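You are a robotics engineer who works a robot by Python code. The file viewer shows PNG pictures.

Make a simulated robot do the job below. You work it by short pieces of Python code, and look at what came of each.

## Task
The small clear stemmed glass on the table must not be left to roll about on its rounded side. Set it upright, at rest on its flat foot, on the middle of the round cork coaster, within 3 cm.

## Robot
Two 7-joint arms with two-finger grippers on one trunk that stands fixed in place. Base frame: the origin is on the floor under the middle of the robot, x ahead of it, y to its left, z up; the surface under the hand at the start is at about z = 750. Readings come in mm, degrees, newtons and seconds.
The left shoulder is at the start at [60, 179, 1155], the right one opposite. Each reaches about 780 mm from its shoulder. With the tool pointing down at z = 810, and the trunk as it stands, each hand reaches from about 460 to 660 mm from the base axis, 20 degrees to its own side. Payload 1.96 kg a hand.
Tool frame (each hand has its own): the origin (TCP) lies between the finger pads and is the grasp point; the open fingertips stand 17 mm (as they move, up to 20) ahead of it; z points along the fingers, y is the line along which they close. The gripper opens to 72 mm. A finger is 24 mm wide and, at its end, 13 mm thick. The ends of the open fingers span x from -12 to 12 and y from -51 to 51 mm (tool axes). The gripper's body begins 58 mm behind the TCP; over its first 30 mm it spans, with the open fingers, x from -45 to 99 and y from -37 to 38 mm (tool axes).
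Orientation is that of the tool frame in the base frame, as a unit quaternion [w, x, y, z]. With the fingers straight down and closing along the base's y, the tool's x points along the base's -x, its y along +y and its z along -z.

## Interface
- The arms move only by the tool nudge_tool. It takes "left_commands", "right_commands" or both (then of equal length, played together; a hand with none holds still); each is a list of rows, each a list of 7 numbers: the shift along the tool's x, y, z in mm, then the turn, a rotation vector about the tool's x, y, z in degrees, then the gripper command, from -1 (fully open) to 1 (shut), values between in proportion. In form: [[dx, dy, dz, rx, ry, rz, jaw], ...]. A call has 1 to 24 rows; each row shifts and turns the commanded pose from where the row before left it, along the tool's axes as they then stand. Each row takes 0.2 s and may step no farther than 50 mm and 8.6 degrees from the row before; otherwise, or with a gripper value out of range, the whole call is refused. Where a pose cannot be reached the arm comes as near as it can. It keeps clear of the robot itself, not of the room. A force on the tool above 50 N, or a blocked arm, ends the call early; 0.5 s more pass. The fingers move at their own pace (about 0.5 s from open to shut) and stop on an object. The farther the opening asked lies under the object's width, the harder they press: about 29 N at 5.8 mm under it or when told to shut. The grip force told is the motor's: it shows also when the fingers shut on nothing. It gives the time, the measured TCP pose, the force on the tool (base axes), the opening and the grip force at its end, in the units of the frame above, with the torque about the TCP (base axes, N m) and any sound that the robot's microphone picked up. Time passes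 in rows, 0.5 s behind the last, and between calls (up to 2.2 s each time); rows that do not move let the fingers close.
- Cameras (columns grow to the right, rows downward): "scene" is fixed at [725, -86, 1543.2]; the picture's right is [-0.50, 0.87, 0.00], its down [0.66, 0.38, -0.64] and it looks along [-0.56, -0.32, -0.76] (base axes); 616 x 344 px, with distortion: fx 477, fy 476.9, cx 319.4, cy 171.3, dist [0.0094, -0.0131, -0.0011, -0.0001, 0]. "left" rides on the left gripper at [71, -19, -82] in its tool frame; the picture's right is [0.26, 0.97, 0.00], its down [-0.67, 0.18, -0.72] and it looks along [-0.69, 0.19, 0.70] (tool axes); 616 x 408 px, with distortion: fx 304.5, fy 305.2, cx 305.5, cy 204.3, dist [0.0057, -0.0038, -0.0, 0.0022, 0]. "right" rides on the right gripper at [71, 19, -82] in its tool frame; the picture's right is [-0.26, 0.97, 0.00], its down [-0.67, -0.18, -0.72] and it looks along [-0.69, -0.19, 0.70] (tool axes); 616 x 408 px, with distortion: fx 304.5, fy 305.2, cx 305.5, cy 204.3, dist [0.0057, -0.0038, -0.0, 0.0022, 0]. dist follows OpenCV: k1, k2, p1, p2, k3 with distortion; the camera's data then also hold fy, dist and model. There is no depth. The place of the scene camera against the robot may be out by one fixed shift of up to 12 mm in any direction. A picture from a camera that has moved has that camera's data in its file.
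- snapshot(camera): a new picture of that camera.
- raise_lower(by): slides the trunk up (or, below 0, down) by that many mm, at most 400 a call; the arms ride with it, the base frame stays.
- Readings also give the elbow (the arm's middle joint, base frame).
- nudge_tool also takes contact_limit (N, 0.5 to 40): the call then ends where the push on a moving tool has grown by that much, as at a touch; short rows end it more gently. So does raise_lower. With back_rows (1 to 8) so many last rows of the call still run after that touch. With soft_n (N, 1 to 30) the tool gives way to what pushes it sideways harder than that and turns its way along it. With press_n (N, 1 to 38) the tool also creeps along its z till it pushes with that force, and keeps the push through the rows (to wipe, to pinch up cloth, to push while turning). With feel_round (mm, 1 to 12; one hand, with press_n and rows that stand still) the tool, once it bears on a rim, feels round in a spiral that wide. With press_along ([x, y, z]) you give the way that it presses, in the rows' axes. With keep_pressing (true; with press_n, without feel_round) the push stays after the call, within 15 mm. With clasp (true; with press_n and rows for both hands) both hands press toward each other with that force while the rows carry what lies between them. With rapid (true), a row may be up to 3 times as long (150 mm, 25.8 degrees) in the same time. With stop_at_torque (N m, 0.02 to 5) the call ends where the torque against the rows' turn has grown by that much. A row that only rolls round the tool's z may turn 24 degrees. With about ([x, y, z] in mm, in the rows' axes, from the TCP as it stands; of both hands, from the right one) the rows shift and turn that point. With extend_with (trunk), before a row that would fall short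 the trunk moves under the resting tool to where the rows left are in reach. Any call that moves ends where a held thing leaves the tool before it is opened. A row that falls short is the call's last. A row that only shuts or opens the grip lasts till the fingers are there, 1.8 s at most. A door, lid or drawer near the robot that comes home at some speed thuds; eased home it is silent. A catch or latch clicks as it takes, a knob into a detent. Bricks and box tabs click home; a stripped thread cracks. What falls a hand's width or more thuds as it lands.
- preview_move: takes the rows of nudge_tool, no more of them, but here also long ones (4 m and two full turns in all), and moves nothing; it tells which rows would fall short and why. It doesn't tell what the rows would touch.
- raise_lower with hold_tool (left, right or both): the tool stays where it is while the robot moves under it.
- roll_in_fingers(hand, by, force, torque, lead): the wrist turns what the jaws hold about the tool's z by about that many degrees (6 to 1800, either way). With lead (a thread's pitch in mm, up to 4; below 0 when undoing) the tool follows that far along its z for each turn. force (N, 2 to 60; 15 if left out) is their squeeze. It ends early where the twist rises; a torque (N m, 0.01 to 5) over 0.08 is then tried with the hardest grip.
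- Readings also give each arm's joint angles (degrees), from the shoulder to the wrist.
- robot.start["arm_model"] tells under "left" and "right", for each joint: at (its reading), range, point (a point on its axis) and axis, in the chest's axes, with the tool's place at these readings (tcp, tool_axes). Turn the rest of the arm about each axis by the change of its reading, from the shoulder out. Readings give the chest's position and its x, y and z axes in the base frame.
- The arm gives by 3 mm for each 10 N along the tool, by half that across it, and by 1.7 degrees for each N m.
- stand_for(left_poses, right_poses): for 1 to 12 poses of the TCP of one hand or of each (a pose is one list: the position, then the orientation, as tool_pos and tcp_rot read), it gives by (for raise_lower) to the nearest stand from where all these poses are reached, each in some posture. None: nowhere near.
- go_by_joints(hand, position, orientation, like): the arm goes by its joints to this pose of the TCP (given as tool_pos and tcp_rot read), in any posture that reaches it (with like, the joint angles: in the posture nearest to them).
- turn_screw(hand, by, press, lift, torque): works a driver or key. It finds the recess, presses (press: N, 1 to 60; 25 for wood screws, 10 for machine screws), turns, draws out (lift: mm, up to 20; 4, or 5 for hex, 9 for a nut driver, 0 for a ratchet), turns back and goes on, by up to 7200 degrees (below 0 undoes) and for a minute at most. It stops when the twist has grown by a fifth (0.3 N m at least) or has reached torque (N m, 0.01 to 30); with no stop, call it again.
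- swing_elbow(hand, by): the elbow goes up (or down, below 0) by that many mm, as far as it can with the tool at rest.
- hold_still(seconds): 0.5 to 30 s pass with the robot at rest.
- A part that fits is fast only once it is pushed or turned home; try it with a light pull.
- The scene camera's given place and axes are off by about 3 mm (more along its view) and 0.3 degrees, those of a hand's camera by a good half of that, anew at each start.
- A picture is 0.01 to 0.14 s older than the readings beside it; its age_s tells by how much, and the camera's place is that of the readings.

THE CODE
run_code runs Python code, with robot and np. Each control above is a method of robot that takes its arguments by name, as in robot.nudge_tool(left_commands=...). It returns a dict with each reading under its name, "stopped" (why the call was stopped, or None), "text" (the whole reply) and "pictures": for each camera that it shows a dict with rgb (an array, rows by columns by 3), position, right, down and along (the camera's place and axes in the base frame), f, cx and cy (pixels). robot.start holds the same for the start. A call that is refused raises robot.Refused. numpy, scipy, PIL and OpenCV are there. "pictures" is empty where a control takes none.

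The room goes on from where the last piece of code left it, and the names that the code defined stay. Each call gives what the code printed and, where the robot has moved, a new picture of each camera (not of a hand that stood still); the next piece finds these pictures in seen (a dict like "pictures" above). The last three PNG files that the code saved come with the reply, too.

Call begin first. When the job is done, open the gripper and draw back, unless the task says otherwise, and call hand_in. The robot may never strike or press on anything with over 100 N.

Request:
begin()

```text
The code runs in /workdir/runs/start0.
t: 0.0
left_tool_pos: [396.6, -74.1, 1025.8]
left_tcp_rot: [-0.001, 0.0, 1.0, 0.001]
left_contact_force: [0.6, 0.2, -0.1]
left_torque: [-0.03, 0.02, 0.03]
left_gripper_width: 71.9
left_gripper_force: 0.0
left_joint angles: [-36.6, 26.6, 0.3, 101.8, -0.2, 51.6, 37.1]
left_elbow: [183.2, 87.4, 1382.2]
right_tool_pos: [298.2, -382.7, 1055.7]
right_tcp_rot: [-0.002, 0.001, 1.0, 0.0]
right_contact_force: [0.9, -0.2, 0.0]
right_torque: [-0.01, 0.0, 0.05]
right_gripper_width: 72.1
right_gripper_force: 0.0
right_joint angles: [43.6, 3.7, 3.2, 126.8, -0.3, 49.5, -40.2]
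right_elbow: [100.3, -214.0, 1418.6]
trunk travel left (down, up): [-700.0, 290.0]
chest position: [1.9, -1.3, 1154.6]
chest axes: [[1.0, 0.0, -0.0011], [0.0, 1.0, 0.0011], [0.0011, -0.0011, 1.0]]
at 0 s; pictures: scene, right, left
```

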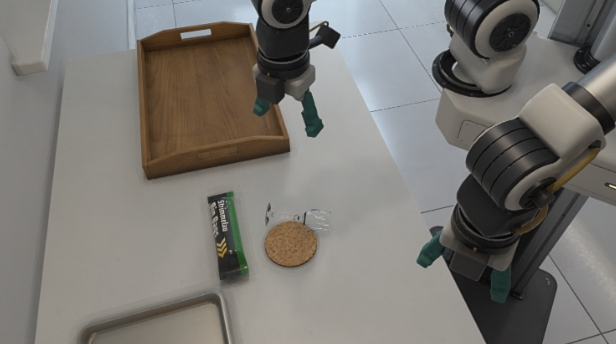

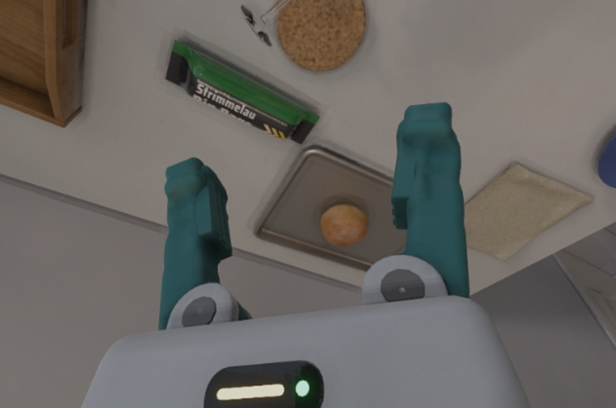

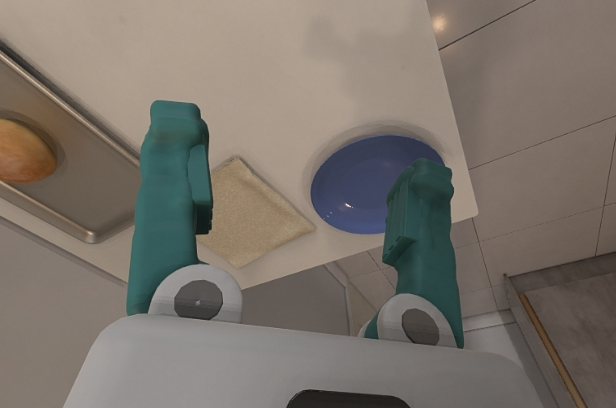

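```python
import cv2
from PIL import Image
print(robot.start.keys())
for k,v in robot.start['pictures'].items():
    print(k,{a:(b if a!='rgb' else b.shape) for a,b in v.items()})
print(robot.start['arm_model'])
P=robot.start['pictures']
def crop(p,x0,y0,x1,y1,s,name):
    im=Image.fromarray(p['rgb']).crop((x0,y0,x1,y1)).resize(((x1-x0)*s,(y1-y0)*s),Image.BICUBIC); im.save(name)
crop(P['scene'],230,180,360,280,8,'a.png')
crop(P['right'],220,0,380,90,6,'b.png')
```

```text
dict_keys(['stopped', 'text', 't', 'left_tool_pos', 'left_tcp_rot', 'left_contact_force', 'left_torque', 'left_gripper_width', 'left_gripper_force', 'left_joint angles', 'left_elbow', 'right_tool_pos', 'right_tcp_rot', 'right_contact_force', 'right_torque', 'right_gripper_width', 'right_gripper_force', 'right_joint angles', 'right_elbow', 'trunk travel left (down, up)', 'chest position', 'chest axes', 'pictures', 'arm_model'])
scene {'position': array([ 725. ,  -86. , 1543.2]), 'right': array([-0.4983,  0.867 ,  0.    ]), 'down': array([ 0.6631,  0.3812, -0.6442]), 'along': array([-0.5585, -0.321 , -0.7649]), 'f': 477.0, 'cx': 319.4, 'cy': 171.3, 'fy': 476.9, 'dist': array([ 0.0094, -0.0131, -0.0011, -0.0001,  0.    ]), 'model': 'radial', 'age_s': 0.046, 'rgb': (344, 616, 3)}
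right {'position': array([ 227.3, -362.3, 1137.6]), 'right': array([ 2.612e-01,  9.652e-01, -2.000e-04]), 'down': array([ 0.6758, -0.1828,  0.714 ]), 'along': array([ 0.6892, -0.1866, -0.7001]), 'f': 304.5, 'cx': 305.5, 'cy': 204.3, 'fy': 305.2, 'dist': array([ 0.0057, -0.0038, -0.    ,  0.0022,  0.    ]), 'model': 'radial', 'age_s': 0.05, 'rgb': (408, 616, 3)}
left {'position': array([ 326.1,  -95.7, 1107.3]), 'right': array([-0.2612,  0.9653,  0.0017]), 'down': array([0.6758, 0.1817, 0.7144]), 'along': array([ 0.6893,  0.1877, -0.6998]), 'f': 304.5, 'cx': 305.5, 'cy': 204.3, 'fy': 305.2, 'dist': array([ 0.0057, -0.0038, -0.    ,  0.0022,  0.    ]), 'model': 'radial', 'age_s': 0.048, 'rgb': (408, 616, 3)}
{'left': {'at': [-36.65, 26.59, 0.34, 101.76, -0.2, 51.64, 37.07], 'range': [[-129.0, 129.0], [-18.0, 155.0], [-147.0, 147.0], [2.0, 147.0], [-164.0, 164.0], [-115.0, 55.0], [-172.0, 172.0]], 'point': [[58.8, 179.7, -99.7], [58.7, 179.8, 0.3], [87.7, 158.3, 72.7], [180.0, 89.4, 226.4], [259.9, 29.1, 191.5], [393.3, -71.7, 59.7], [393.4, -71.8, -10.3]], 'axis': [[-0.0011, 0.0011, 1.0], [0.5969, 0.8023, -0.0002], [-0.3581, 0.2661, -0.895], [0.6012, 0.7991, -0.0029], [-0.6264, 0.4735, 0.6191], [0.6029, 0.7978, -0.0002], [-0.0014, 0.0013, 1.0]], 'slides': [False, False, False, False, False, False, False], 'tcp': [393.6, -71.9, -128.3], 'tool_axes': [[-1.0, 0.0001, -0.0014], [0.0001, 1.0, -0.0013], [0.0014, -0.0013, -1.0]]}, 'right': {'at': [43.6, 3.74, 3.25, 126.8, -0.3, 49.46, -40.2], 'range': [[-129.0, 129.0], [-18.0, 155.0], [-147.0, 147.0], [2.0, 147.0], [-164.0, 164.0], [-115.0, 55.0], [-172.0, 172.0]], 'point': [[58.8, -177.4, -99.3], [58.7, -177.3, 0.7], [62.4, -180.8, 81.5], [97.4, -211.4, 267.8], [172.7, -275.2, 229.2], [296.5, -379.8, 91.1], [296.6, -379.9, 21.1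]], 'axis': [[0.0011, -0.0011, -1.0], [0.6896, 0.7242, 0.0], [0.0461, -0.0438, 0.998], [0.6475, 0.762, 0.0036], [0.5815, -0.4911, -0.6486], [0.6449, 0.7642, -0.0004], [0.001, -0.0015, -1.0]], 'slides': [False, False, False, False, False, False, False], 'tcp': [296.7, -380.0, -96.9], 'tool_axes': [[-1.0, -0.0007, -0.001], [-0.0007, 1.0, -0.0015], [0.001, -0.0015, -1.0]]}}
at 0 s; pictures: a.png, b.png
```

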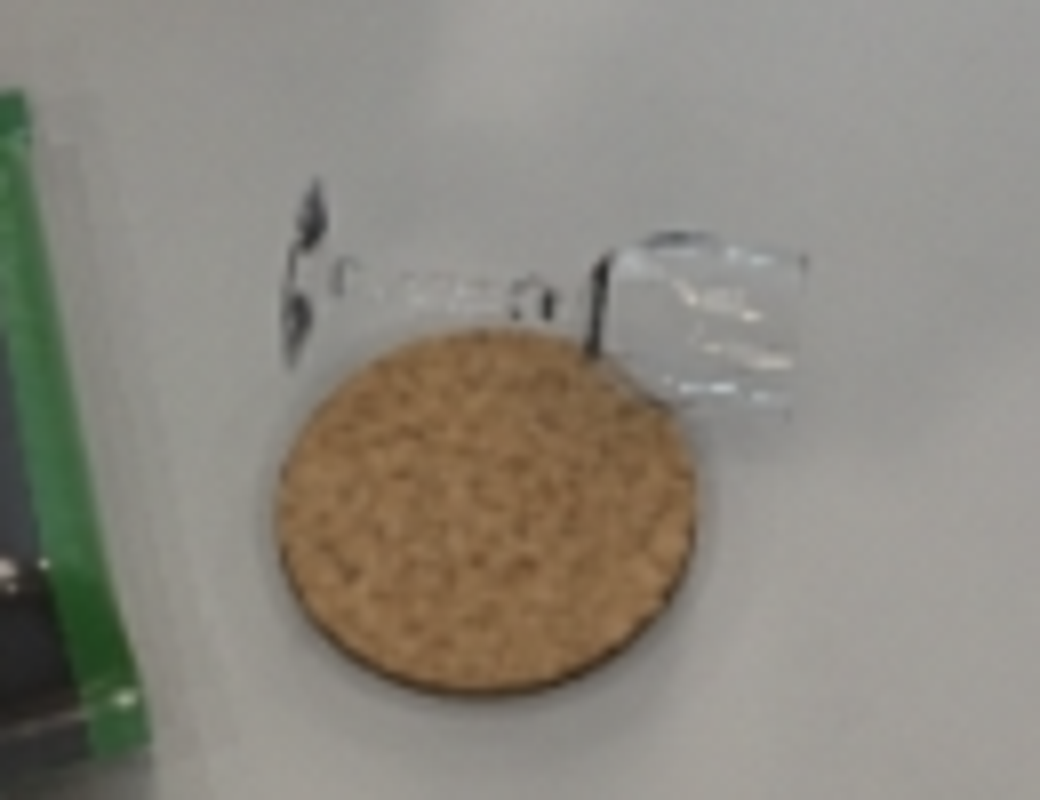

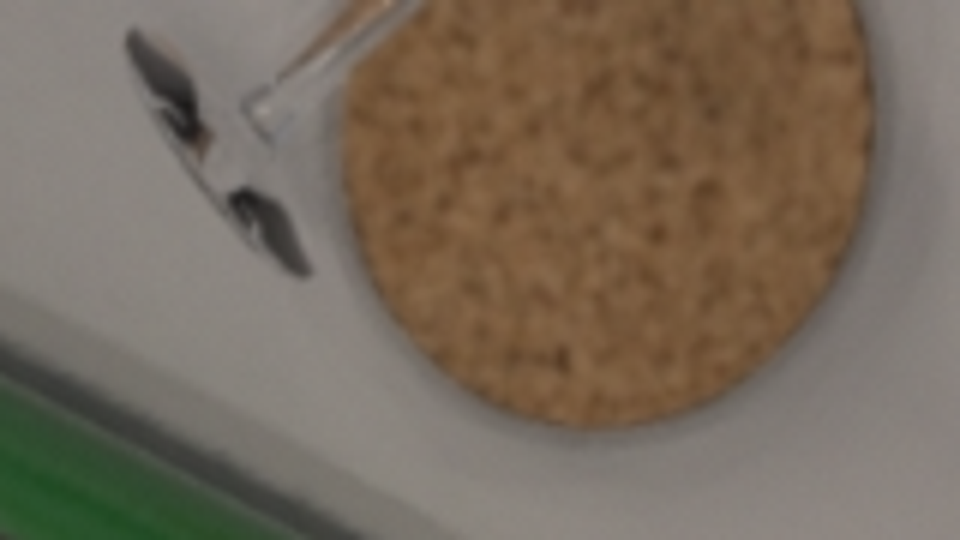

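```python
from scipy.spatial.transform import Rotation as Rot
np.set_printoptions(precision=1,suppress=True)
def KD(p): return np.array([[p['f'],0,p['cx']],[0,p['fy'],p['cy']],[0,0,1.]]),np.array(p['dist'],float)
def ray(p,u,v):
    K,D=KD(p)
    x,y=cv2.undistortPoints(np.array([[[u,v]]],float),K,D)[0,0]
    d=x*p['right']+y*p['down']+p['along']; return np.array(p['position'],float),d/np.linalg.norm(d)
def onz(p,u,v,z):
    o,d=ray(p,u,v); return o+d*(z-o[2])/d[2]
def proj(p,X):
    X=np.atleast_2d(X)-p['position']; K,D=KD(p)
    c=np.stack([X@p['right'],X@p['down'],X@p['along']],1)
    return cv2.projectPoints(c.astype(float),np.zeros(3),np.zeros(3),K,D)[0][:,0]
def tri(*obs):
    A=np.zeros((3,3));b=np.zeros(3);R=[]
    for p,u,v in obs:
        o,d=ray(p,u,v);M=np.eye(3)-np.outer(d,d);A+=M;b+=M@o;R.append((o,M))
    X=np.linalg.solve(A,b);return X,[round(float(np.linalg.norm(M@(X-o))),1) for o,M in R]
S=P['scene'];R0=P['right']
print('coaster',onz(S,290.5,243.5,755), onz(R0,321,25,755), tri((S,290.5,243.5),(R0,321,25)))
print('foot',onz(S,267.5,214,775),onz(R0,256,25.5,775),tri((S,267.5,214),(R0,256,25.5)))
print('rim',onz(S,329.5,221,772))
for n,uv in dict(bag1=(207,196),bag2=(234,191),bag3=(249,275),bag4=(221,279),tray1=(290,152),tray2=(147,179),tray3=(250,27),pan=(222,293),edge1=(345,60),edge2=(487,343),edge3=(65,58),edge4=(36,343)).items():
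    print(n,onz(S,*uv,750))
print('coaster edge',onz(S,264.5,244,755),onz(S,317,243,755))
```

```text
coaster [ 333.9 -374.6  755. ] [ 331.9 -372.9  755. ] (array([ 332.8, -374. ,  753.5]), [1.2, 1.2])
foot [ 309.5 -442.   775. ] [ 308.7 -439.2  775. ] (array([ 309.2, -440.6,  774.9]), [1.4, 1.4])
rim [ 261.6 -329.7  772. ]
bag1 [ 320.8 -588.2  750. ]
bag2 [ 282.2 -547.4  750. ]
bag3 [ 426.3 -406.8  750. ]
bag4 [ 458.4 -446.4  750. ]
tray1 [ 129.6 -504.5  750. ]
tray2 [ 348.7 -728.2  750. ]
tray3 [-229.5 -867.6  750. ]
pan [ 479.6 -428.   750. ]
edge1 [-229.5 -554.8  750. ]
edge2 [331.4  10.  750. ]
edge3 [  141.8 -1216.    750. ]
edge4 [ 706.1 -641.6  750. ]
coaster edge [ 359.7 -417.2  755. ] [ 307.7 -331.1  755. ]
at 0 s; pictures: none, as the robot has not moved
```

```python
def q2R(q): return Rot.from_quat([q[1],q[2],q[3],q[0]])
def R2q(R):
    q=R.as_quat(); return [float(q[3]),float(q[0]),float(q[1]),float(q[2])]
st={'r':robot.start}
def pose(r=None):
    r=r or st['r']; return np.array(r['right_tool_pos'],float),q2R(r['right_tcp_rot'])
def rows_to(p1,R1,jaw,p0=None,R0=None,step=25,astep=6):
    if p0 is None: p0,R0=pose()
    p1=np.array(p1,float)
    rv=(R0.inv()*R1).as_rotvec(degrees=True)
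    n=int(max(1,np.ceil(np.linalg.norm(p1-p0)/step),np.ceil(np.linalg.norm(rv)/astep)))
    rows=[];R=R0
    for i in range(n):
        d=R.inv().apply((p1-p0)/n); rows.append([*map(float,d),*map(float,rv/n),float(jaw)]); R=R*Rot.from_rotvec(rv/n,degrees=True)
    return rows
def show(r):
    st['r']=r
    print('stopped',r['stopped'],'| pos',r['right_tool_pos'],'rot',r['right_tcp_rot'],'F',r['right_contact_force'],'T',r['right_torque'],'w',r['right_gripper_width'],'g',r['right_gripper_force'],'q',r['right_joint angles'],'elb',r['right_elbow'],'chest',r.get('chest position'))
def go(p1,R1,jaw,step=25,astep=6,**kw):
    rows=rows_to(p1,R1,jaw,step=step,astep=astep)
    for i in range(0,len(rows),24):
        r=robot.nudge_tool(right_commands=rows[i:i+24],**kw); show(r)
        if r['stopped']: break
    return r
p0,Rd=pose()
rows=rows_to([255,-383,900],Rd,-1)
print(robot.preview_move(right_commands=rows)['text'])
```

```text
every row is in reach
at 0 s; pictures: scene
```

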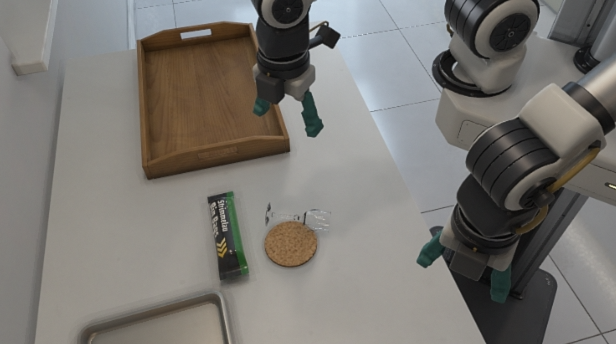

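```python
r=go([255,-383,900],Rd,-1)
V1=robot.snapshot(camera='right')['pictures']['right']
c=proj(V1,[285,-385,772])[0];print(c)
x0=int(c[0])-110;y0=max(0,int(c[1])-80)
crop(V1,x0,y0,x0+220,y0+170,5,'a.png');print(x0,y0)
```

```text
stopped None | pos [256.0, -381.7, 900.7] rot [-0.002, 0.001, 1.0, 0.001] F [-0.8, 0.2, -0.1] T [-0.01, 0.01, 0.02] w 72.1 g 0.0 q [46.6, 27.6, 0.6, 135.3, -1.1, 17.2, -45.0] elb [167.7, -291.0, 1378.1] chest [2.0, -1.5, 1154.6]
[310.3  97.6]
200 17
at 3 s; pictures: scene, right, a.png
```

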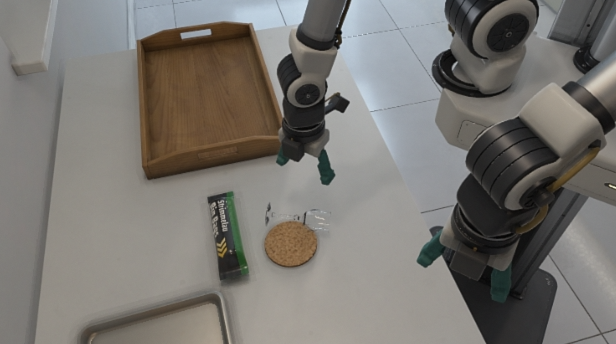

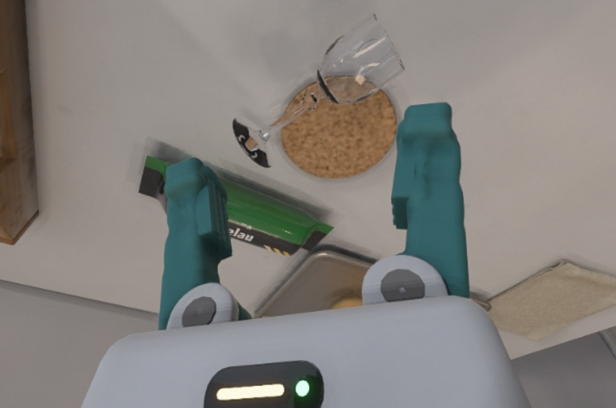

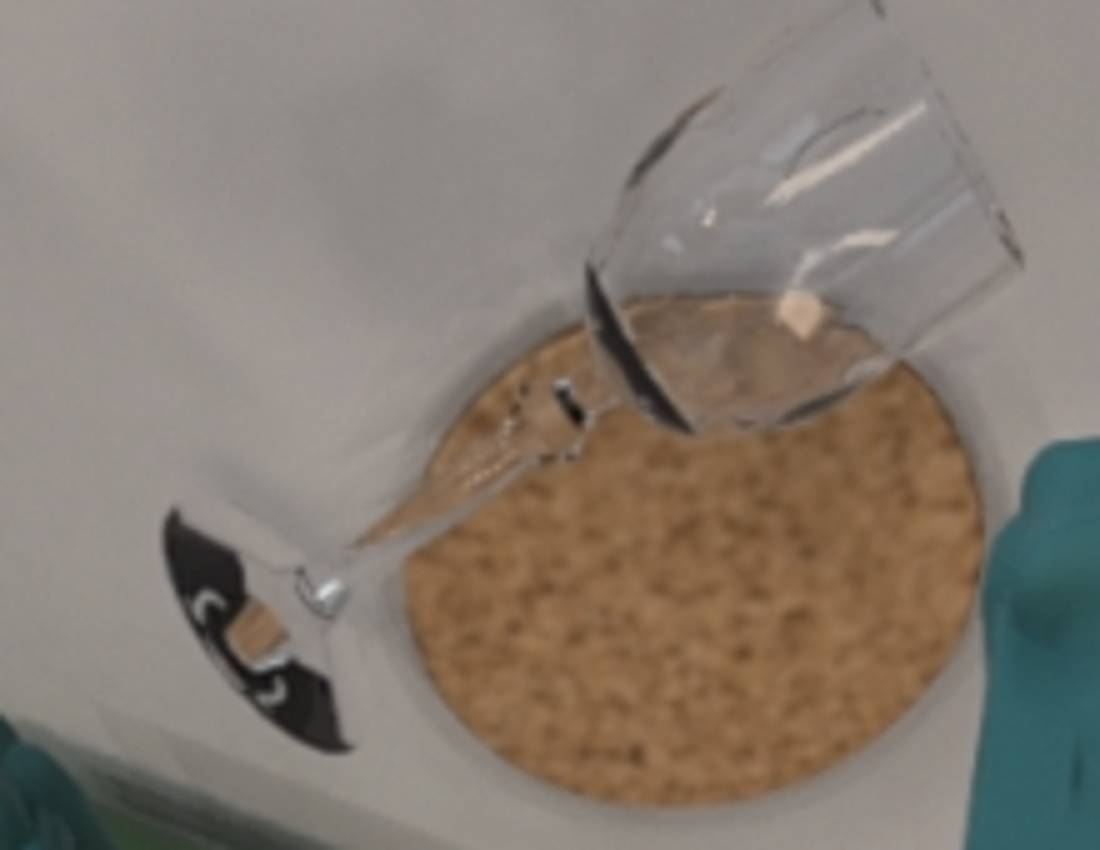

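```python
crop(V1,210,0,430,190,5,'v1.png')
# second view: yaw so that picture's right runs along the glass axis; camera nearly above
Ry=Rot.from_euler('z',30,degrees=True)*Rd
p2=[262,-392,880]
print(robot.preview_move(right_commands=rows_to(p2,Ry,-1))['text'])
r=go(p2,Ry,-1)
V2=robot.snapshot(camera='right')['pictures']['right']
c=proj(V2,[285,-385,772])[0];print(c)
x0=int(c[0])-120;y0=max(0,int(c[1])-80)
crop(V2,x0,y0,x0+240,y0+170,5,'v2.png');print(x0,y0)
```

```text
every row is in reach
stopped None | pos [261.8, -392.8, 880.2] rot [-0.002, -0.259, 0.966, 0.0] F [-0.2, -0.3, -0.2] T [0.0, -0.02, 0.05] w 72.1 g 0.1 q [52.5, 33.3, 5.9, 131.6, -12.9, 15.5, -65.2] elb [171.5, -315.2, 1361.6] chest [2.0, -1.6, 1154.6]
[307.9 104. ]
187 24
at 4 s; pictures: scene, right, v1.png, v2.png
```

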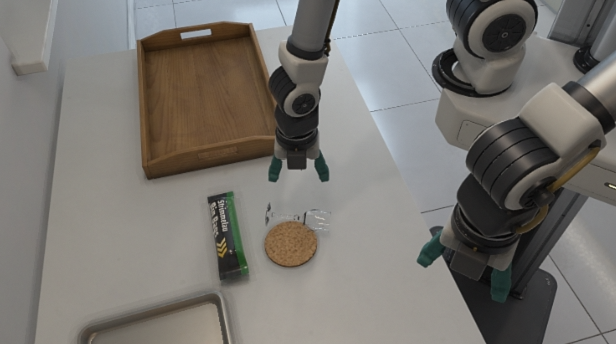

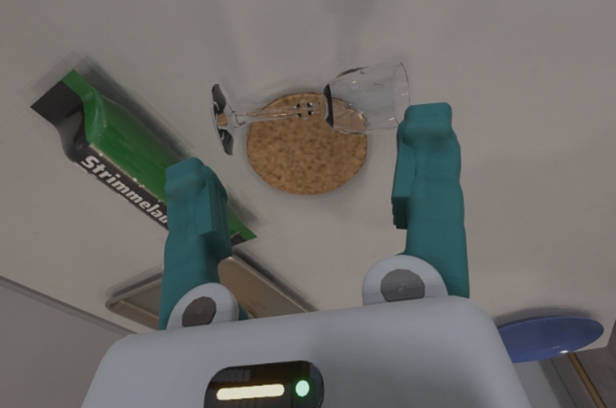

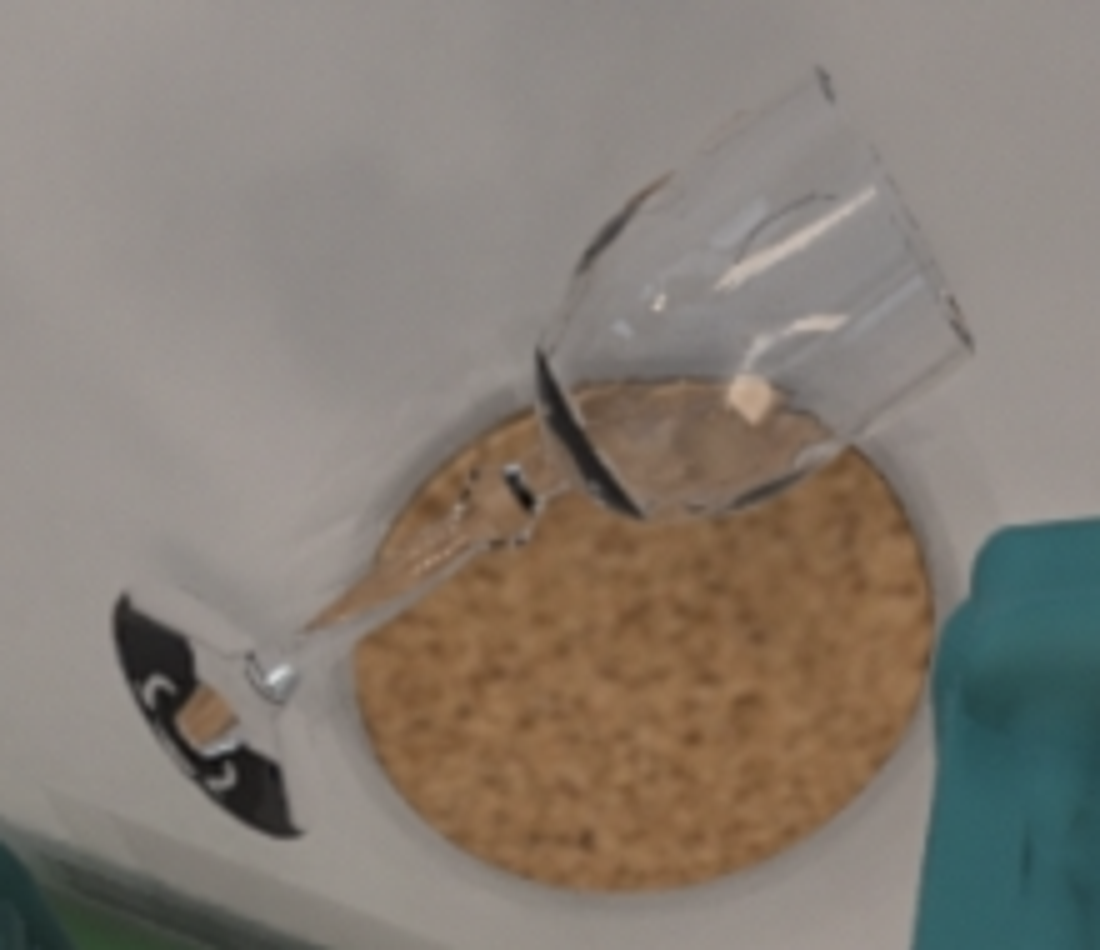

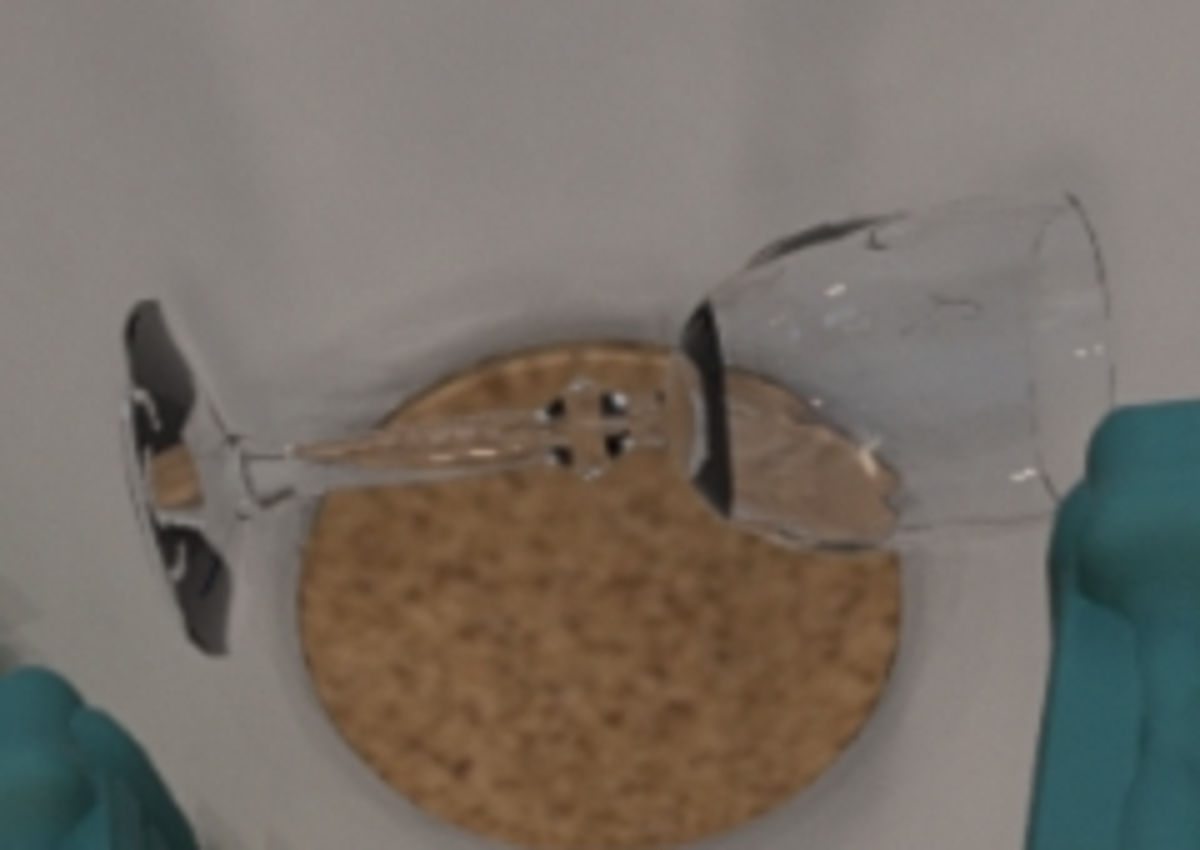

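```python
def px(X,Y,x0,y0,s): return x0+(X+.5)/s-.5,y0+(Y+.5)/s-.5
f1=lambda X,Y:px(X,Y,210,0,5); f2=lambda X,Y:px(X,Y,187,24,5); fs=lambda X,Y:px(X,Y,230,180,8)
def mid(p,a,b):
    o,d1=ray(p,*a);o,d2=ray(p,*b);d=d1+d2;d/=np.linalg.norm(d)
    return tuple(proj(p,o+200*d)[0]),np.arccos(d1@d2)
res={}
for n,(a1,b1,a2,b2,a3,b3) in dict(foot=((125,592),(303,833),(145,298),(220,657),(318,178),(290,368)),rim=((820,66),(973,348),(1068,192),(1075,520),(803,255),(790,415)),knob=((497,507),(497,507),(587,428),(587,428),(532,300),(532,300))).items():
    m1,w1=mid(V1,f1(*a1),f1(*b1));m2,w2=mid(V2,f2(*a2),f2(*b2));m3,w3=mid(S,fs(*a3),fs(*b3))
    X,e=tri((V1,*m1),(V2,*m2),(S,*m3));res[n]=X
    print(n,X,e,'dia',[round(2*np.tan(w/2)*np.linalg.norm(X-p['position']),1) for w,p in((w1,V1),(w2,V2),(w3,S))], 'hand only',tri((V1,*m1),(V2,*m2)))
d=res['rim']-res['foot'];print(np.linalg.norm(d),np.round(d/np.linalg.norm(d),3).tolist())
# coaster fits
def corkfit(p,z,c0=(333,-374)):
    hsv=cv2.cvtColor(p['rgb'],cv2.COLOR_RGB2HSV)
    m=((hsv[...,0]>6)&(hsv[...,0]<22)&(hsv[...,1]>85)&(hsv[...,2]>55)).astype(np.uint8)
    cs,_=cv2.findContours(m,cv2.RETR_EXTERNAL,cv2.CHAIN_APPROX_NONE)
    c=proj(p,[*c0,z])[0]
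    cs=[k for k in cs if cv2.pointPolygonTest(k,(float(c[0]),float(c[1])),True)>-12]
    k=max(cs,key=len)[:,0]
    pts=np.array([onz(p,u,v,z)[:2] for u,v in k])
    from scipy.optimize import least_squares
    s=least_squares(lambda x:np.linalg.norm(pts-x[:2],axis=1)-x[2],[*c0,50],loss='cauchy',f_scale=0.7);return s.x
for z in (750,755,760): print(z,[corkfit(p,z) for p in (S,V1,V2)])
AM=robot.start['arm_model']['right']
def fk(q,chest=np.array([2,-1.5,1154.6])):
    R=np.eye(3);t=np.zeros(3);pts=[]
    for i in range(7):
        p=np.array(AM['point'][i]);ax=np.array(AM['axis'][i]);ax=ax/np.linalg.norm(ax)
        pts.append(R@p+t+chest)
        Ri=Rot.from_rotvec(ax*np.radians(q[i]-AM['at'][i])).as_matrix()
        t=t+R@(p-Ri@p);R=R@Ri
    return R@np.array(AM['tcp'])+t+chest,Rot.from_matrix(R@np.array(AM['tool_axes']).T),np.array(pts)
print(fk(r['right_joint angles'])[0],R2q(fk(r['right_joint angles'])[1]))
```

```text
foot [ 309.2 -439.5  775.7] [1.6, 1.3, 2.3] dia [np.float64(46.4), np.float64(47.7), np.float64(46.7)] hand only (array([ 307.6, -437.9,  777.6]), [0.8, 0.8])
rim [ 262.9 -328.5  772.9] [1.3, 0.5, 1.2] dia [np.float64(38.8), np.float64(40.3), np.float64(38.7)] hand only (array([ 263.6, -327.2,  770.2]), [0.7, 0.7])
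code6:6: RuntimeWarning: invalid value encountered in arccos
  return tuple(proj(p,o+200*d)[0]),np.arccos(d1@d2)
knob [ 287.3 -387.6  774.8] [1.8, 0.8, 2.1] dia [np.float64(nan), np.float64(0.0), np.float64(0.0)] hand only (array([ 288. , -386.6,  772.5]), [0.9, 0.9])
120.30868458278613 [-0.385, 0.923, -0.023]
750 [array([ 331. , -376.9,   49.6]), array([ 334.2, -372.8,   49.6]), array([ 337.2, -372. ,   50.1])]
755 [array([ 333.5, -375.1,   49.3]), array([ 331. , -372.5,   48.6]), array([ 333.7, -373. ,   48.9])]
760 [array([ 336. , -373.3,   49. ]), array([ 327.8, -372.3,   47.5]), array([ 330.3, -373.9,   47.7])]
[ 261.6 -392.1  882. ] [-0.000622620975455382, -0.25947629812791323, 0.9657464148456977, -0.0023505883596922398]
at 4 s; pictures: none, as the robot has not moved
```

```python
from scipy.optimize import least_squares
F=np.array([309,-439.3,774.]);RIM=np.array([263,-328.3,771.5]);ax=(RIM-F)/np.linalg.norm(RIM-F)
Z=np.array([0,0,1.]);n=np.cross(ax,Z);n/=np.linalg.norm(n);up=np.cross(n,ax)
C=np.array([332.5,-373.3,755.])
def Rg(t,opt):
    t=np.radians(t);z=-np.cos(t)*up-np.sin(t)*ax;x=opt*(np.cos(t)*ax-np.sin(t)*up)
    return Rot.from_matrix(np.stack([x,np.cross(z,x),z],1))
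def Rp(t,opt,az):
    t=np.radians(t);h=np.array([np.cos(np.radians(az)),np.sin(np.radians(az)),0])
    z=np.cos(t)*h-np.sin(t)*Z;x=opt*(np.cos(t)*Z+np.sin(t)*h)
    return Rot.from_matrix(np.stack([x,np.cross(z,x),z],1))
lo,hi=np.array(AM['range']).T
def ik(p,R,q0,w=0.02,chest=np.array([2,-1.5,1154.6])):
    def f(q):
        P_,R_,_=fk(q,chest)
        m=np.maximum(0,15-np.minimum(q-lo,hi-q))
        return np.r_[P_-p,(R_*R.inv()).as_rotvec(degrees=True)*5,w*(q-q0),0.2*m]
    s=least_squares(f,np.clip(q0,lo+1,hi-1),bounds=(lo,hi));return s.x,np.linalg.norm(s.fun[:6])
G=F+ax*102+up*7
qn=np.array(r['right_joint angles'])
for t,opt in ((0,1),(15,1),(25,1),(30,-1),(45,-1)):
    for q7 in ((0,) if opt==1 else (160,-160)):
        q,e=ik(G,Rg(t,opt),np.r_[qn[:6],q7]);print('grasp',t,opt,q,round(e,1),fk(q)[2][3])
    for az in (-100,-70,-40,-10,20,50):
        best=[]
        for q7 in ((0,) if opt==-1 else (160,-160)):
            q,e=ik(C+[0,0,102],Rp(t,opt,az),np.r_[50,40,0,130,0,-40,q7]);best.append((e,q))
        e,q=min(best,key=lambda a:a[0]);print('    place',az,q,round(e,1),fk(q)[2][3],fk(q)[2][5])
```

```text
grasp 0 1 [ 38.   55.3  -0.  127.    9.4  -3.3  20. ] 0.0 [ 250.8 -327.4 1281. ]
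    place -100 [  31.9   86.4   26.2   98.1   70.2 -115.   172. ] 21.0 [ 299.2 -309.  1141.8] [ 379.7 -195.6  859.2]
    place -70 [  -6.9   81.4   -7.4  117.4   74.2  -87.7 -160.1] 0.0 [ 331.2 -150.6 1162.2] [ 268.2 -196.6  857. ]
    place -40 [  88.9   98.5   23.9  125.   -47.9 -101.2  132. ] 0.0 [  79.8 -440.8 1084.8] [ 188.5 -252.4  857. ]
    place -10 [ 70.6  82.3   5.  120.8 -60.4 -97.3 157.6] 0.0 [ 153.7 -434.4 1157.6] [ 147.4 -340.6  857. ]
    place 20 [ 70.9  79.4   0.8 107.6 -90.  -89.2 172. ] 8.2 [ 150.1 -435.2 1171.5] [ 153.4 -430.7  856.6]
    place 50 [  83.9   85.7   19.3   85.6 -135.2  -82.3 -160.1] 0.0 [ 101.1 -447.6 1143.6] [ 211.6 -517.3  857. ]
grasp 15 1 [ 32.1  57.    0.1 133.4  22.4 -25.4  13.9] 0.0 [ 268.3 -308.8 1273.6]
    place -100 [  46.4   84.7   37.8  109.8   61.6 -113.6  172. ] 0.3 [ 263.2 -360.5 1153.7] [ 364.3 -194.6  905.7]
    place -70 [  -9.7   71.4  -11.   126.4   68.3  -70.3 -159.4] 0.0 [ 324.5 -140.2 1209.6] [ 270.4 -202.7  905.6]
    place -40 [   9.1   75.6  -11.3  134.2   23.5  -97.  -157.6] 0.0 [ 326.  -228.  1189.9] [ 193.4 -256.5  905.6]
    place -10 [ 72.6  71.9   7.7 129.8 -54.  -80.6 157.6] 0.0 [ 145.  -432.2 1207.2] [ 153.7 -341.7  905.6]
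    place 20 [  25.2   82.7  -34.6  115.3  -54.9 -111.8 -172. ] 0.2 [ 297.7 -312.1 1161.8] [ 162.  -435.4  905.7]
    place 50 [  81.9   75.    17.7   95.4 -135.   -68.9 -160. ] 0.0 [ 109.  -443.7 1193.9] [ 215.7 -512.4  905.6]
grasp 25 1 [ 31.1  60.7   3.1 135.5  28.3 -41.2  11.9] 0.0 [ 277.6 -307.2 1257.6]
    place -100 [  52.1   81.    41.6  114.9   61.6 -106.4  169.5] 0.2 [ 245.1 -378.  1172.7] [ 362.2 -205.6  936.5]
    place -70 [ -10.6   64.9  -14.3  130.9   62.5  -58.4 -158.8] 0.0 [ 316.3 -139.6 1239.8] [ 274.2 -213.2  936.4]
    place -40 [   7.8   68.   -14.   138.5   17.8  -84.2 -157.7] 0.1 [ 319.8 -222.5 1225.6] [ 202.  -263.8  936.4]
    place -10 [ 73.4  64.8  10.7 134.2 -48.2 -68.4 157.5] 0.0 [ 140.6 -424.7 1239.8] [ 164.7 -343.7  936.4]
    place 20 [  16.2   81.3  -40.9  120.2  -51.7 -106.8 -166.6] 0.1 [ 314.2 -276.1 1170.9] [ 172.5 -431.6  936.5]
    place 50 [  78.3   67.8   15.5  101.4 -133.1  -60.7 -159.9] 0.0 [ 122.8 -433.8 1226.8] [ 223.  -503.8  936.4]
grasp 30 -1 [ 68.7  74.3  28.5 135.8  29.5 -66.1 157.9] 0.0 [ 173.3 -422.4 1199.8]
grasp 30 -1 [  18.7   63.2   -3.5  135.8   28.4  -44.4 -157.1] 0.0 [ 302.7 -263.  1246.7]
    place -100 [ 32.9  64.8  24.1 117.2  79.4 -81.2  -4.6] 0.0 [ 284.6 -306.7 1242. ] [ 360.7 -212.9  951. ]
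    place -70 [ 30.1  61.3  14.6 132.6  48.1 -78.1   1.1] 0.0 [ 283.5 -298.  1256.2] [ 276.7 -220.3  951. ]
    place -40 [ 40.1  61.6   5.7 140.    4.8 -81.7  -3.7] 0.1 [ 256.7 -339.6 1253.9] [ 207.8 -268.7  950.9]
    place -10 [ 52.5  59.8  -2.6 135.8 -40.4 -73.1  -9.5] 0.0 [ 211.8 -378.4 1261.7] [ 172.2 -345.1  951. ]
    place 20 [ 50.4  60.4 -12.4 122.2 -77.  -70.9   0.6] 0.0 [ 215.2 -376.9 1259.6] [ 179.5 -429.1  951. ]
    place 50 [ 39.6  67.3 -23.7 104.1 -99.5 -83.2   7.1] 0.0 [ 253.  -355.8 1230.9] [ 227.9 -498.1  951. ]
grasp 45 -1 [ 70.7  87.3  28.3 133.8  18.  -89.9 157.7] 0.0 [ 165.8 -429.1 1138.3]
grasp 45 -1 [  14.3   72.    -0.1  133.8   39.8  -64.1 -157.1] 0.0 [ 319.7 -244.6 1206.1]
    place -100 [ 39.3  56.5  25.7 122.3  80.7 -64.9 -10.1] 0.0 [ 257.3 -320.5 1278.9] [ 355.5 -242.4  989.9]
    place -70 [ 32.   50.7  12.6 135.2  48.8 -55.6  -3.5] 0.0 [ 259.8 -294.1 1300.4] [ 287.  -248.4  989.9]
    place -40 [ 39.7  50.    5.5 141.4   6.8 -56.5  -4. ] 0.1 [ 238.6 -322.2 1302.9] [ 230.7 -288.   989.9]
    place -10 [ 51.4  49.5   0.6 137.9 -36.5 -50.4  -6.6] 0.1 [ 202.9 -356.1 1304.8] [ 201.6 -350.4  989.9]
    place 20 [ 45.8  51.5 -11.7 126.5 -77.2 -53.2   6.5] 0.0 [ 217.6 -349.9 1297.1] [ 207.6 -418.8  989.9]
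    place 50 [ 32.5  59.4 -26.2 111.4 -99.9 -68.8  10.2] 0.0 [ 261.6 -324.8 1266.4] [ 247.1 -475.2  989.9]
at 4 s; pictures: none, as the robot has not moved
```

```python
T=20
RG=Rg(T,1);G=F+ax*102+up*8.5
zt=RG.apply([0,0,1]);PRE=G-zt*75
print(G,PRE)
def longrow(p0,R0,p1,R1,jaw):
    return rows_to(p1,R1,jaw,p0=np.array(p0,float),R0=R0,step=100,astep=15)
p0,Rc=pose()
for az in (-20,-10,0,10,20):
    H=G+[0,0,150];U=C+[0,0,190]
    rows=rows_to(PRE,RG,-1,p0=p0,R0=Rc,step=200,astep=25)+longrow(PRE,RG,G,RG,-1)+longrow(G,RG,H,RG,-1)+longrow(H,RG,U,Rp(T,1,az),-1)+longrow(U,Rp(T,1,az),C+[0,0,102],Rp(T,1,az),-1)
    print(az,len(rows),robot.preview_move(right_commands=rows)['text'])
r=go(PRE+[0,0,30],RG,-1)
r=go(PRE,RG,-1)
V3=robot.snapshot(camera='right')['pictures']['right']
def overlay(p,pts,name,box,s=4):
    x0,y0,x1,y1=box
    im=np.array(Image.fromarray(p['rgb']).crop(box).resize(((x1-x0)*s,(y1-y0)*s),Image.BICUBIC))
    for u,v in proj(p,np.array(pts)):
        cv2.circle(im,(int(round((u-x0+.5)*s-.5)),int(round((v-y0+.5)*s-.5))),2,(255,0,0),-1)
    Image.fromarray(im).save(name)
def ring(c,a,r_,k=24):
    a=a/np.linalg.norm(a);e1=np.cross(a,[.3,.5,.81]);e1/=np.linalg.norm(e1);e2=np.cross(a,e1)
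    return [c+r_*(np.cos(t)*e1+np.sin(t)*e2) for t in np.arange(k)*2*np.pi/k]
pts=ring(F,ax,23.5)+ring(RIM,ax,19.7)+[F+ax*s for s in range(0,121,10)]+ring(C,Z,49,36)
overlay(V3,pts,'a.png',(170,40,450,300))
```

```text
[ 269.9 -344.9  780.4] [ 259.5 -319.9  850.3]
-20 18 right hand would fall short: row 3, 4, 7, 8, 9, 10, 11, 12, 13, 14, 15, 16, 17 (row 3: joint 4 at its end (1 is at the shoulder); short by 3.0 mm and 3.0 degrees; another posture of the arm reaches the last pose; with extend_with the robot looks for a place from which the rows are in reach)
-10 18 right hand would fall short: row 3, 4, 7, 8, 9, 10, 11 (row 3: joint 4 at its end (1 is at the shoulder); short by 3.0 mm and 3.0 degrees; another posture of the arm reaches the last pose; with extend_with the robot looks for a place from which the rows are in reach)
0 17 right hand would fall short: row 3, 4, 7, 8, 9 (row 3: joint 4 at its end (1 is at the shoulder); short by 3.0 mm and 3.0 degrees; another posture of the arm reaches the last pose; with extend_with the robot looks for a place from which the rows are in reach)
10 17 right hand would fall short: row 3, 4, 7, 8, 9 (row 3: joint 4 at its end (1 is at the shoulder); short by 3.0 mm and 3.0 degrees; another posture of the arm reaches the last pose; with extend_with the robot looks for a place from which the rows are in reach)
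20 17 right hand would fall short: row 3, 4, 7, 8 (row 3: joint 4 at its end (1 is at the shoulder); short by 3.0 mm and 3.0 degrees; another posture of the arm reaches the last pose; with extend_with the robot looks for a place from which the rows are in reach)
stopped None | pos [260.2, -349.5, 880.7] rot [0.099, 0.237, 0.964, -0.066] F [-0.7, -0.9, 0.2] T [-0.01, 0.01, -0.01] w 72.1 g 0.0 q [41.7, 29.2, 2.5, 147.0, 17.5, -10.3, -29.6] elb [182.9, -283.7, 1372.8] chest [2.0, -1.5, 1154.6]
stopped None | pos [261.6, -349.5, 876.3] rot [0.104, 0.261, 0.957, -0.07] F [0.4, -0.5, -0.1] T [0.01, 0.01, 0.01] w 72.1 g 0.0 q [41.4, 30.2, 2.8, 146.8, 19.2, -11.7, -27.9] elb [181.8, -288.3, 1368.0] chest [2.2, -1.5, 1154.6]
at 8 s; pictures: scene, right, a.png
```

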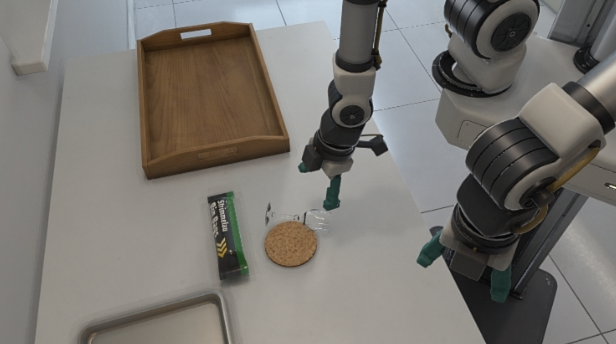

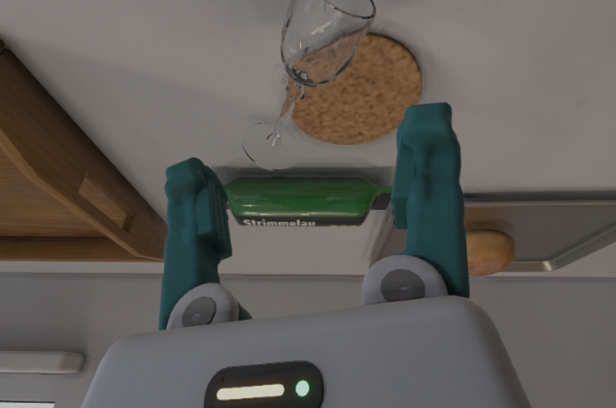

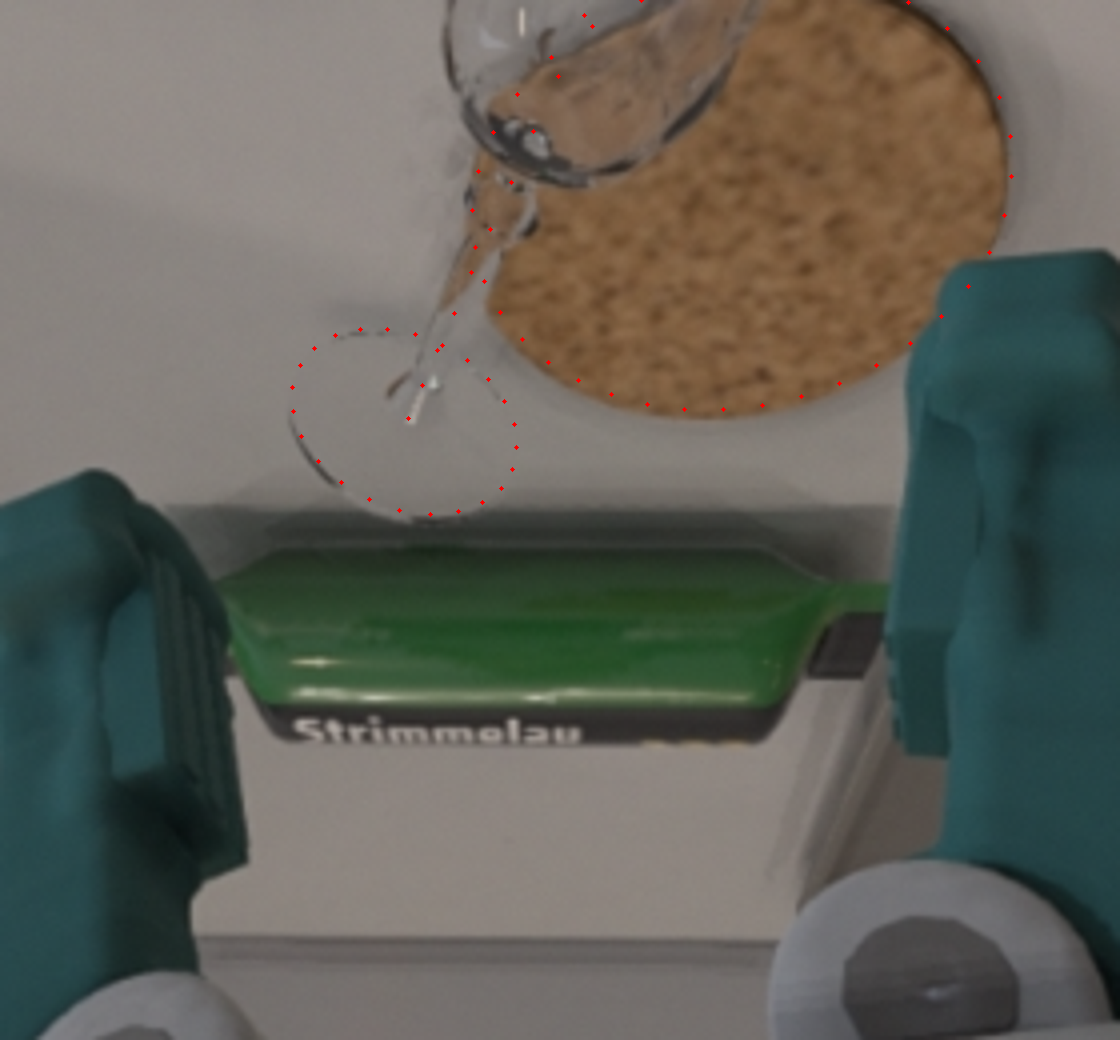

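```python
r=robot.raise_lower(by=130,hold_tool='right');show(r)
p0,Rc=pose()
for az in (-20,-10,0,10,20):
    H=G+[0,0,130];U=C+[0,0,170]
    rows=rows_to(PRE,RG,-1,p0=p0,R0=Rc,step=200,astep=25)+longrow(PRE,RG,G,RG,-1)+longrow(G,RG,H,RG,-1)+longrow(H,RG,U,Rp(T,1,az),-1)+longrow(U,Rp(T,1,az),C+[0,0,102],Rp(T,1,az),-1)
    print(az,len(rows),robot.preview_move(right_commands=rows)['text'])
```

```text
stopped None | pos [261.5, -349.4, 876.1] rot [0.104, 0.261, 0.957, -0.07] F [-0.2, 1.2, 0.1] T [-0.02, 0.02, 0.01] w 72.1 g 0.1 q [46.2, 63.8, 5.7, 130.2, 13.1, -29.0, -26.0] elb [241.0, -363.8, 1371.0] chest [1.9, -2.2, 1282.5]
-20 16 every row is in reach
-10 16 every row is in reach
0 15 every row is in reach
10 15 every row is in reach
20 15 every row is in reach
at 10 s; pictures: scene, left
```

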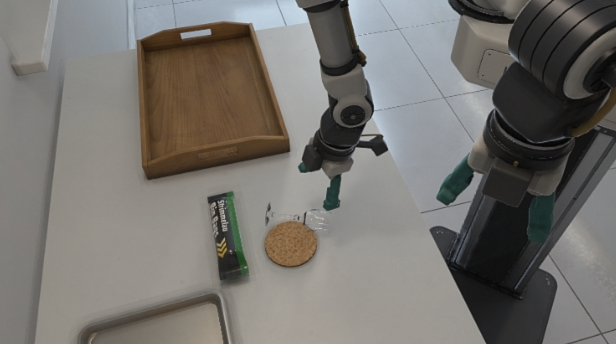

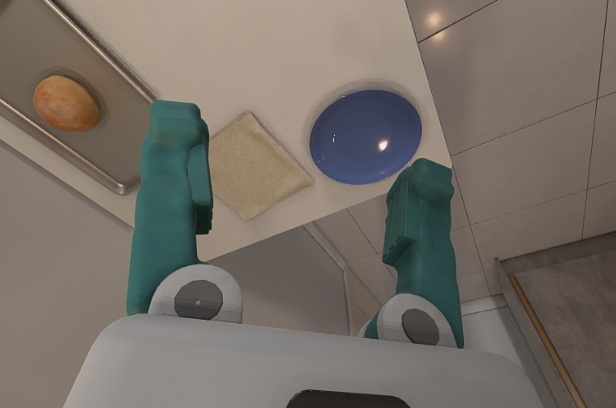

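```python
r=go(PRE,RG,-1)
r=go(G-zt*50,RG,-1,step=10,contact_limit=4)
V4=robot.snapshot(camera='right')['pictures']['right']
overlay(V4,pts,'a.png',(170,0,470,260))
print(R2q(RG),G-zt*50)
```

```text
stopped None | pos [260.3, -318.8, 851.0] rot [0.151, 0.546, 0.818, -0.1] F [0.2, -0.6, 0.1] T [0.01, -0.02, 0.0] w 72.1 g 0.1 q [49.5, 75.9, 15.6, 128.2, 29.5, -48.5, -5.4] elb [240.8, -375.1, 1317.4] chest [2.3, -1.0, 1283.9]
stopped None | pos [261.2, -329.5, 827.1] rot [0.152, 0.545, 0.818, -0.105] F [-0.1, 0.4, 0.1] T [0.01, 0.04, -0.02] w 72.1 g 0.0 q [48.8, 80.5, 14.0, 122.6, 28.4, -47.7, -5.6] elb [244.8, -379.1, 1295.5] chest [2.3, -1.0, 1283.9]
[0.15290136789545972, 0.5460267360685678, 0.8173384081545634, -0.10214647203583886] [ 263.  -328.2  827. ]
at 13 s; pictures: scene, right, a.png
```

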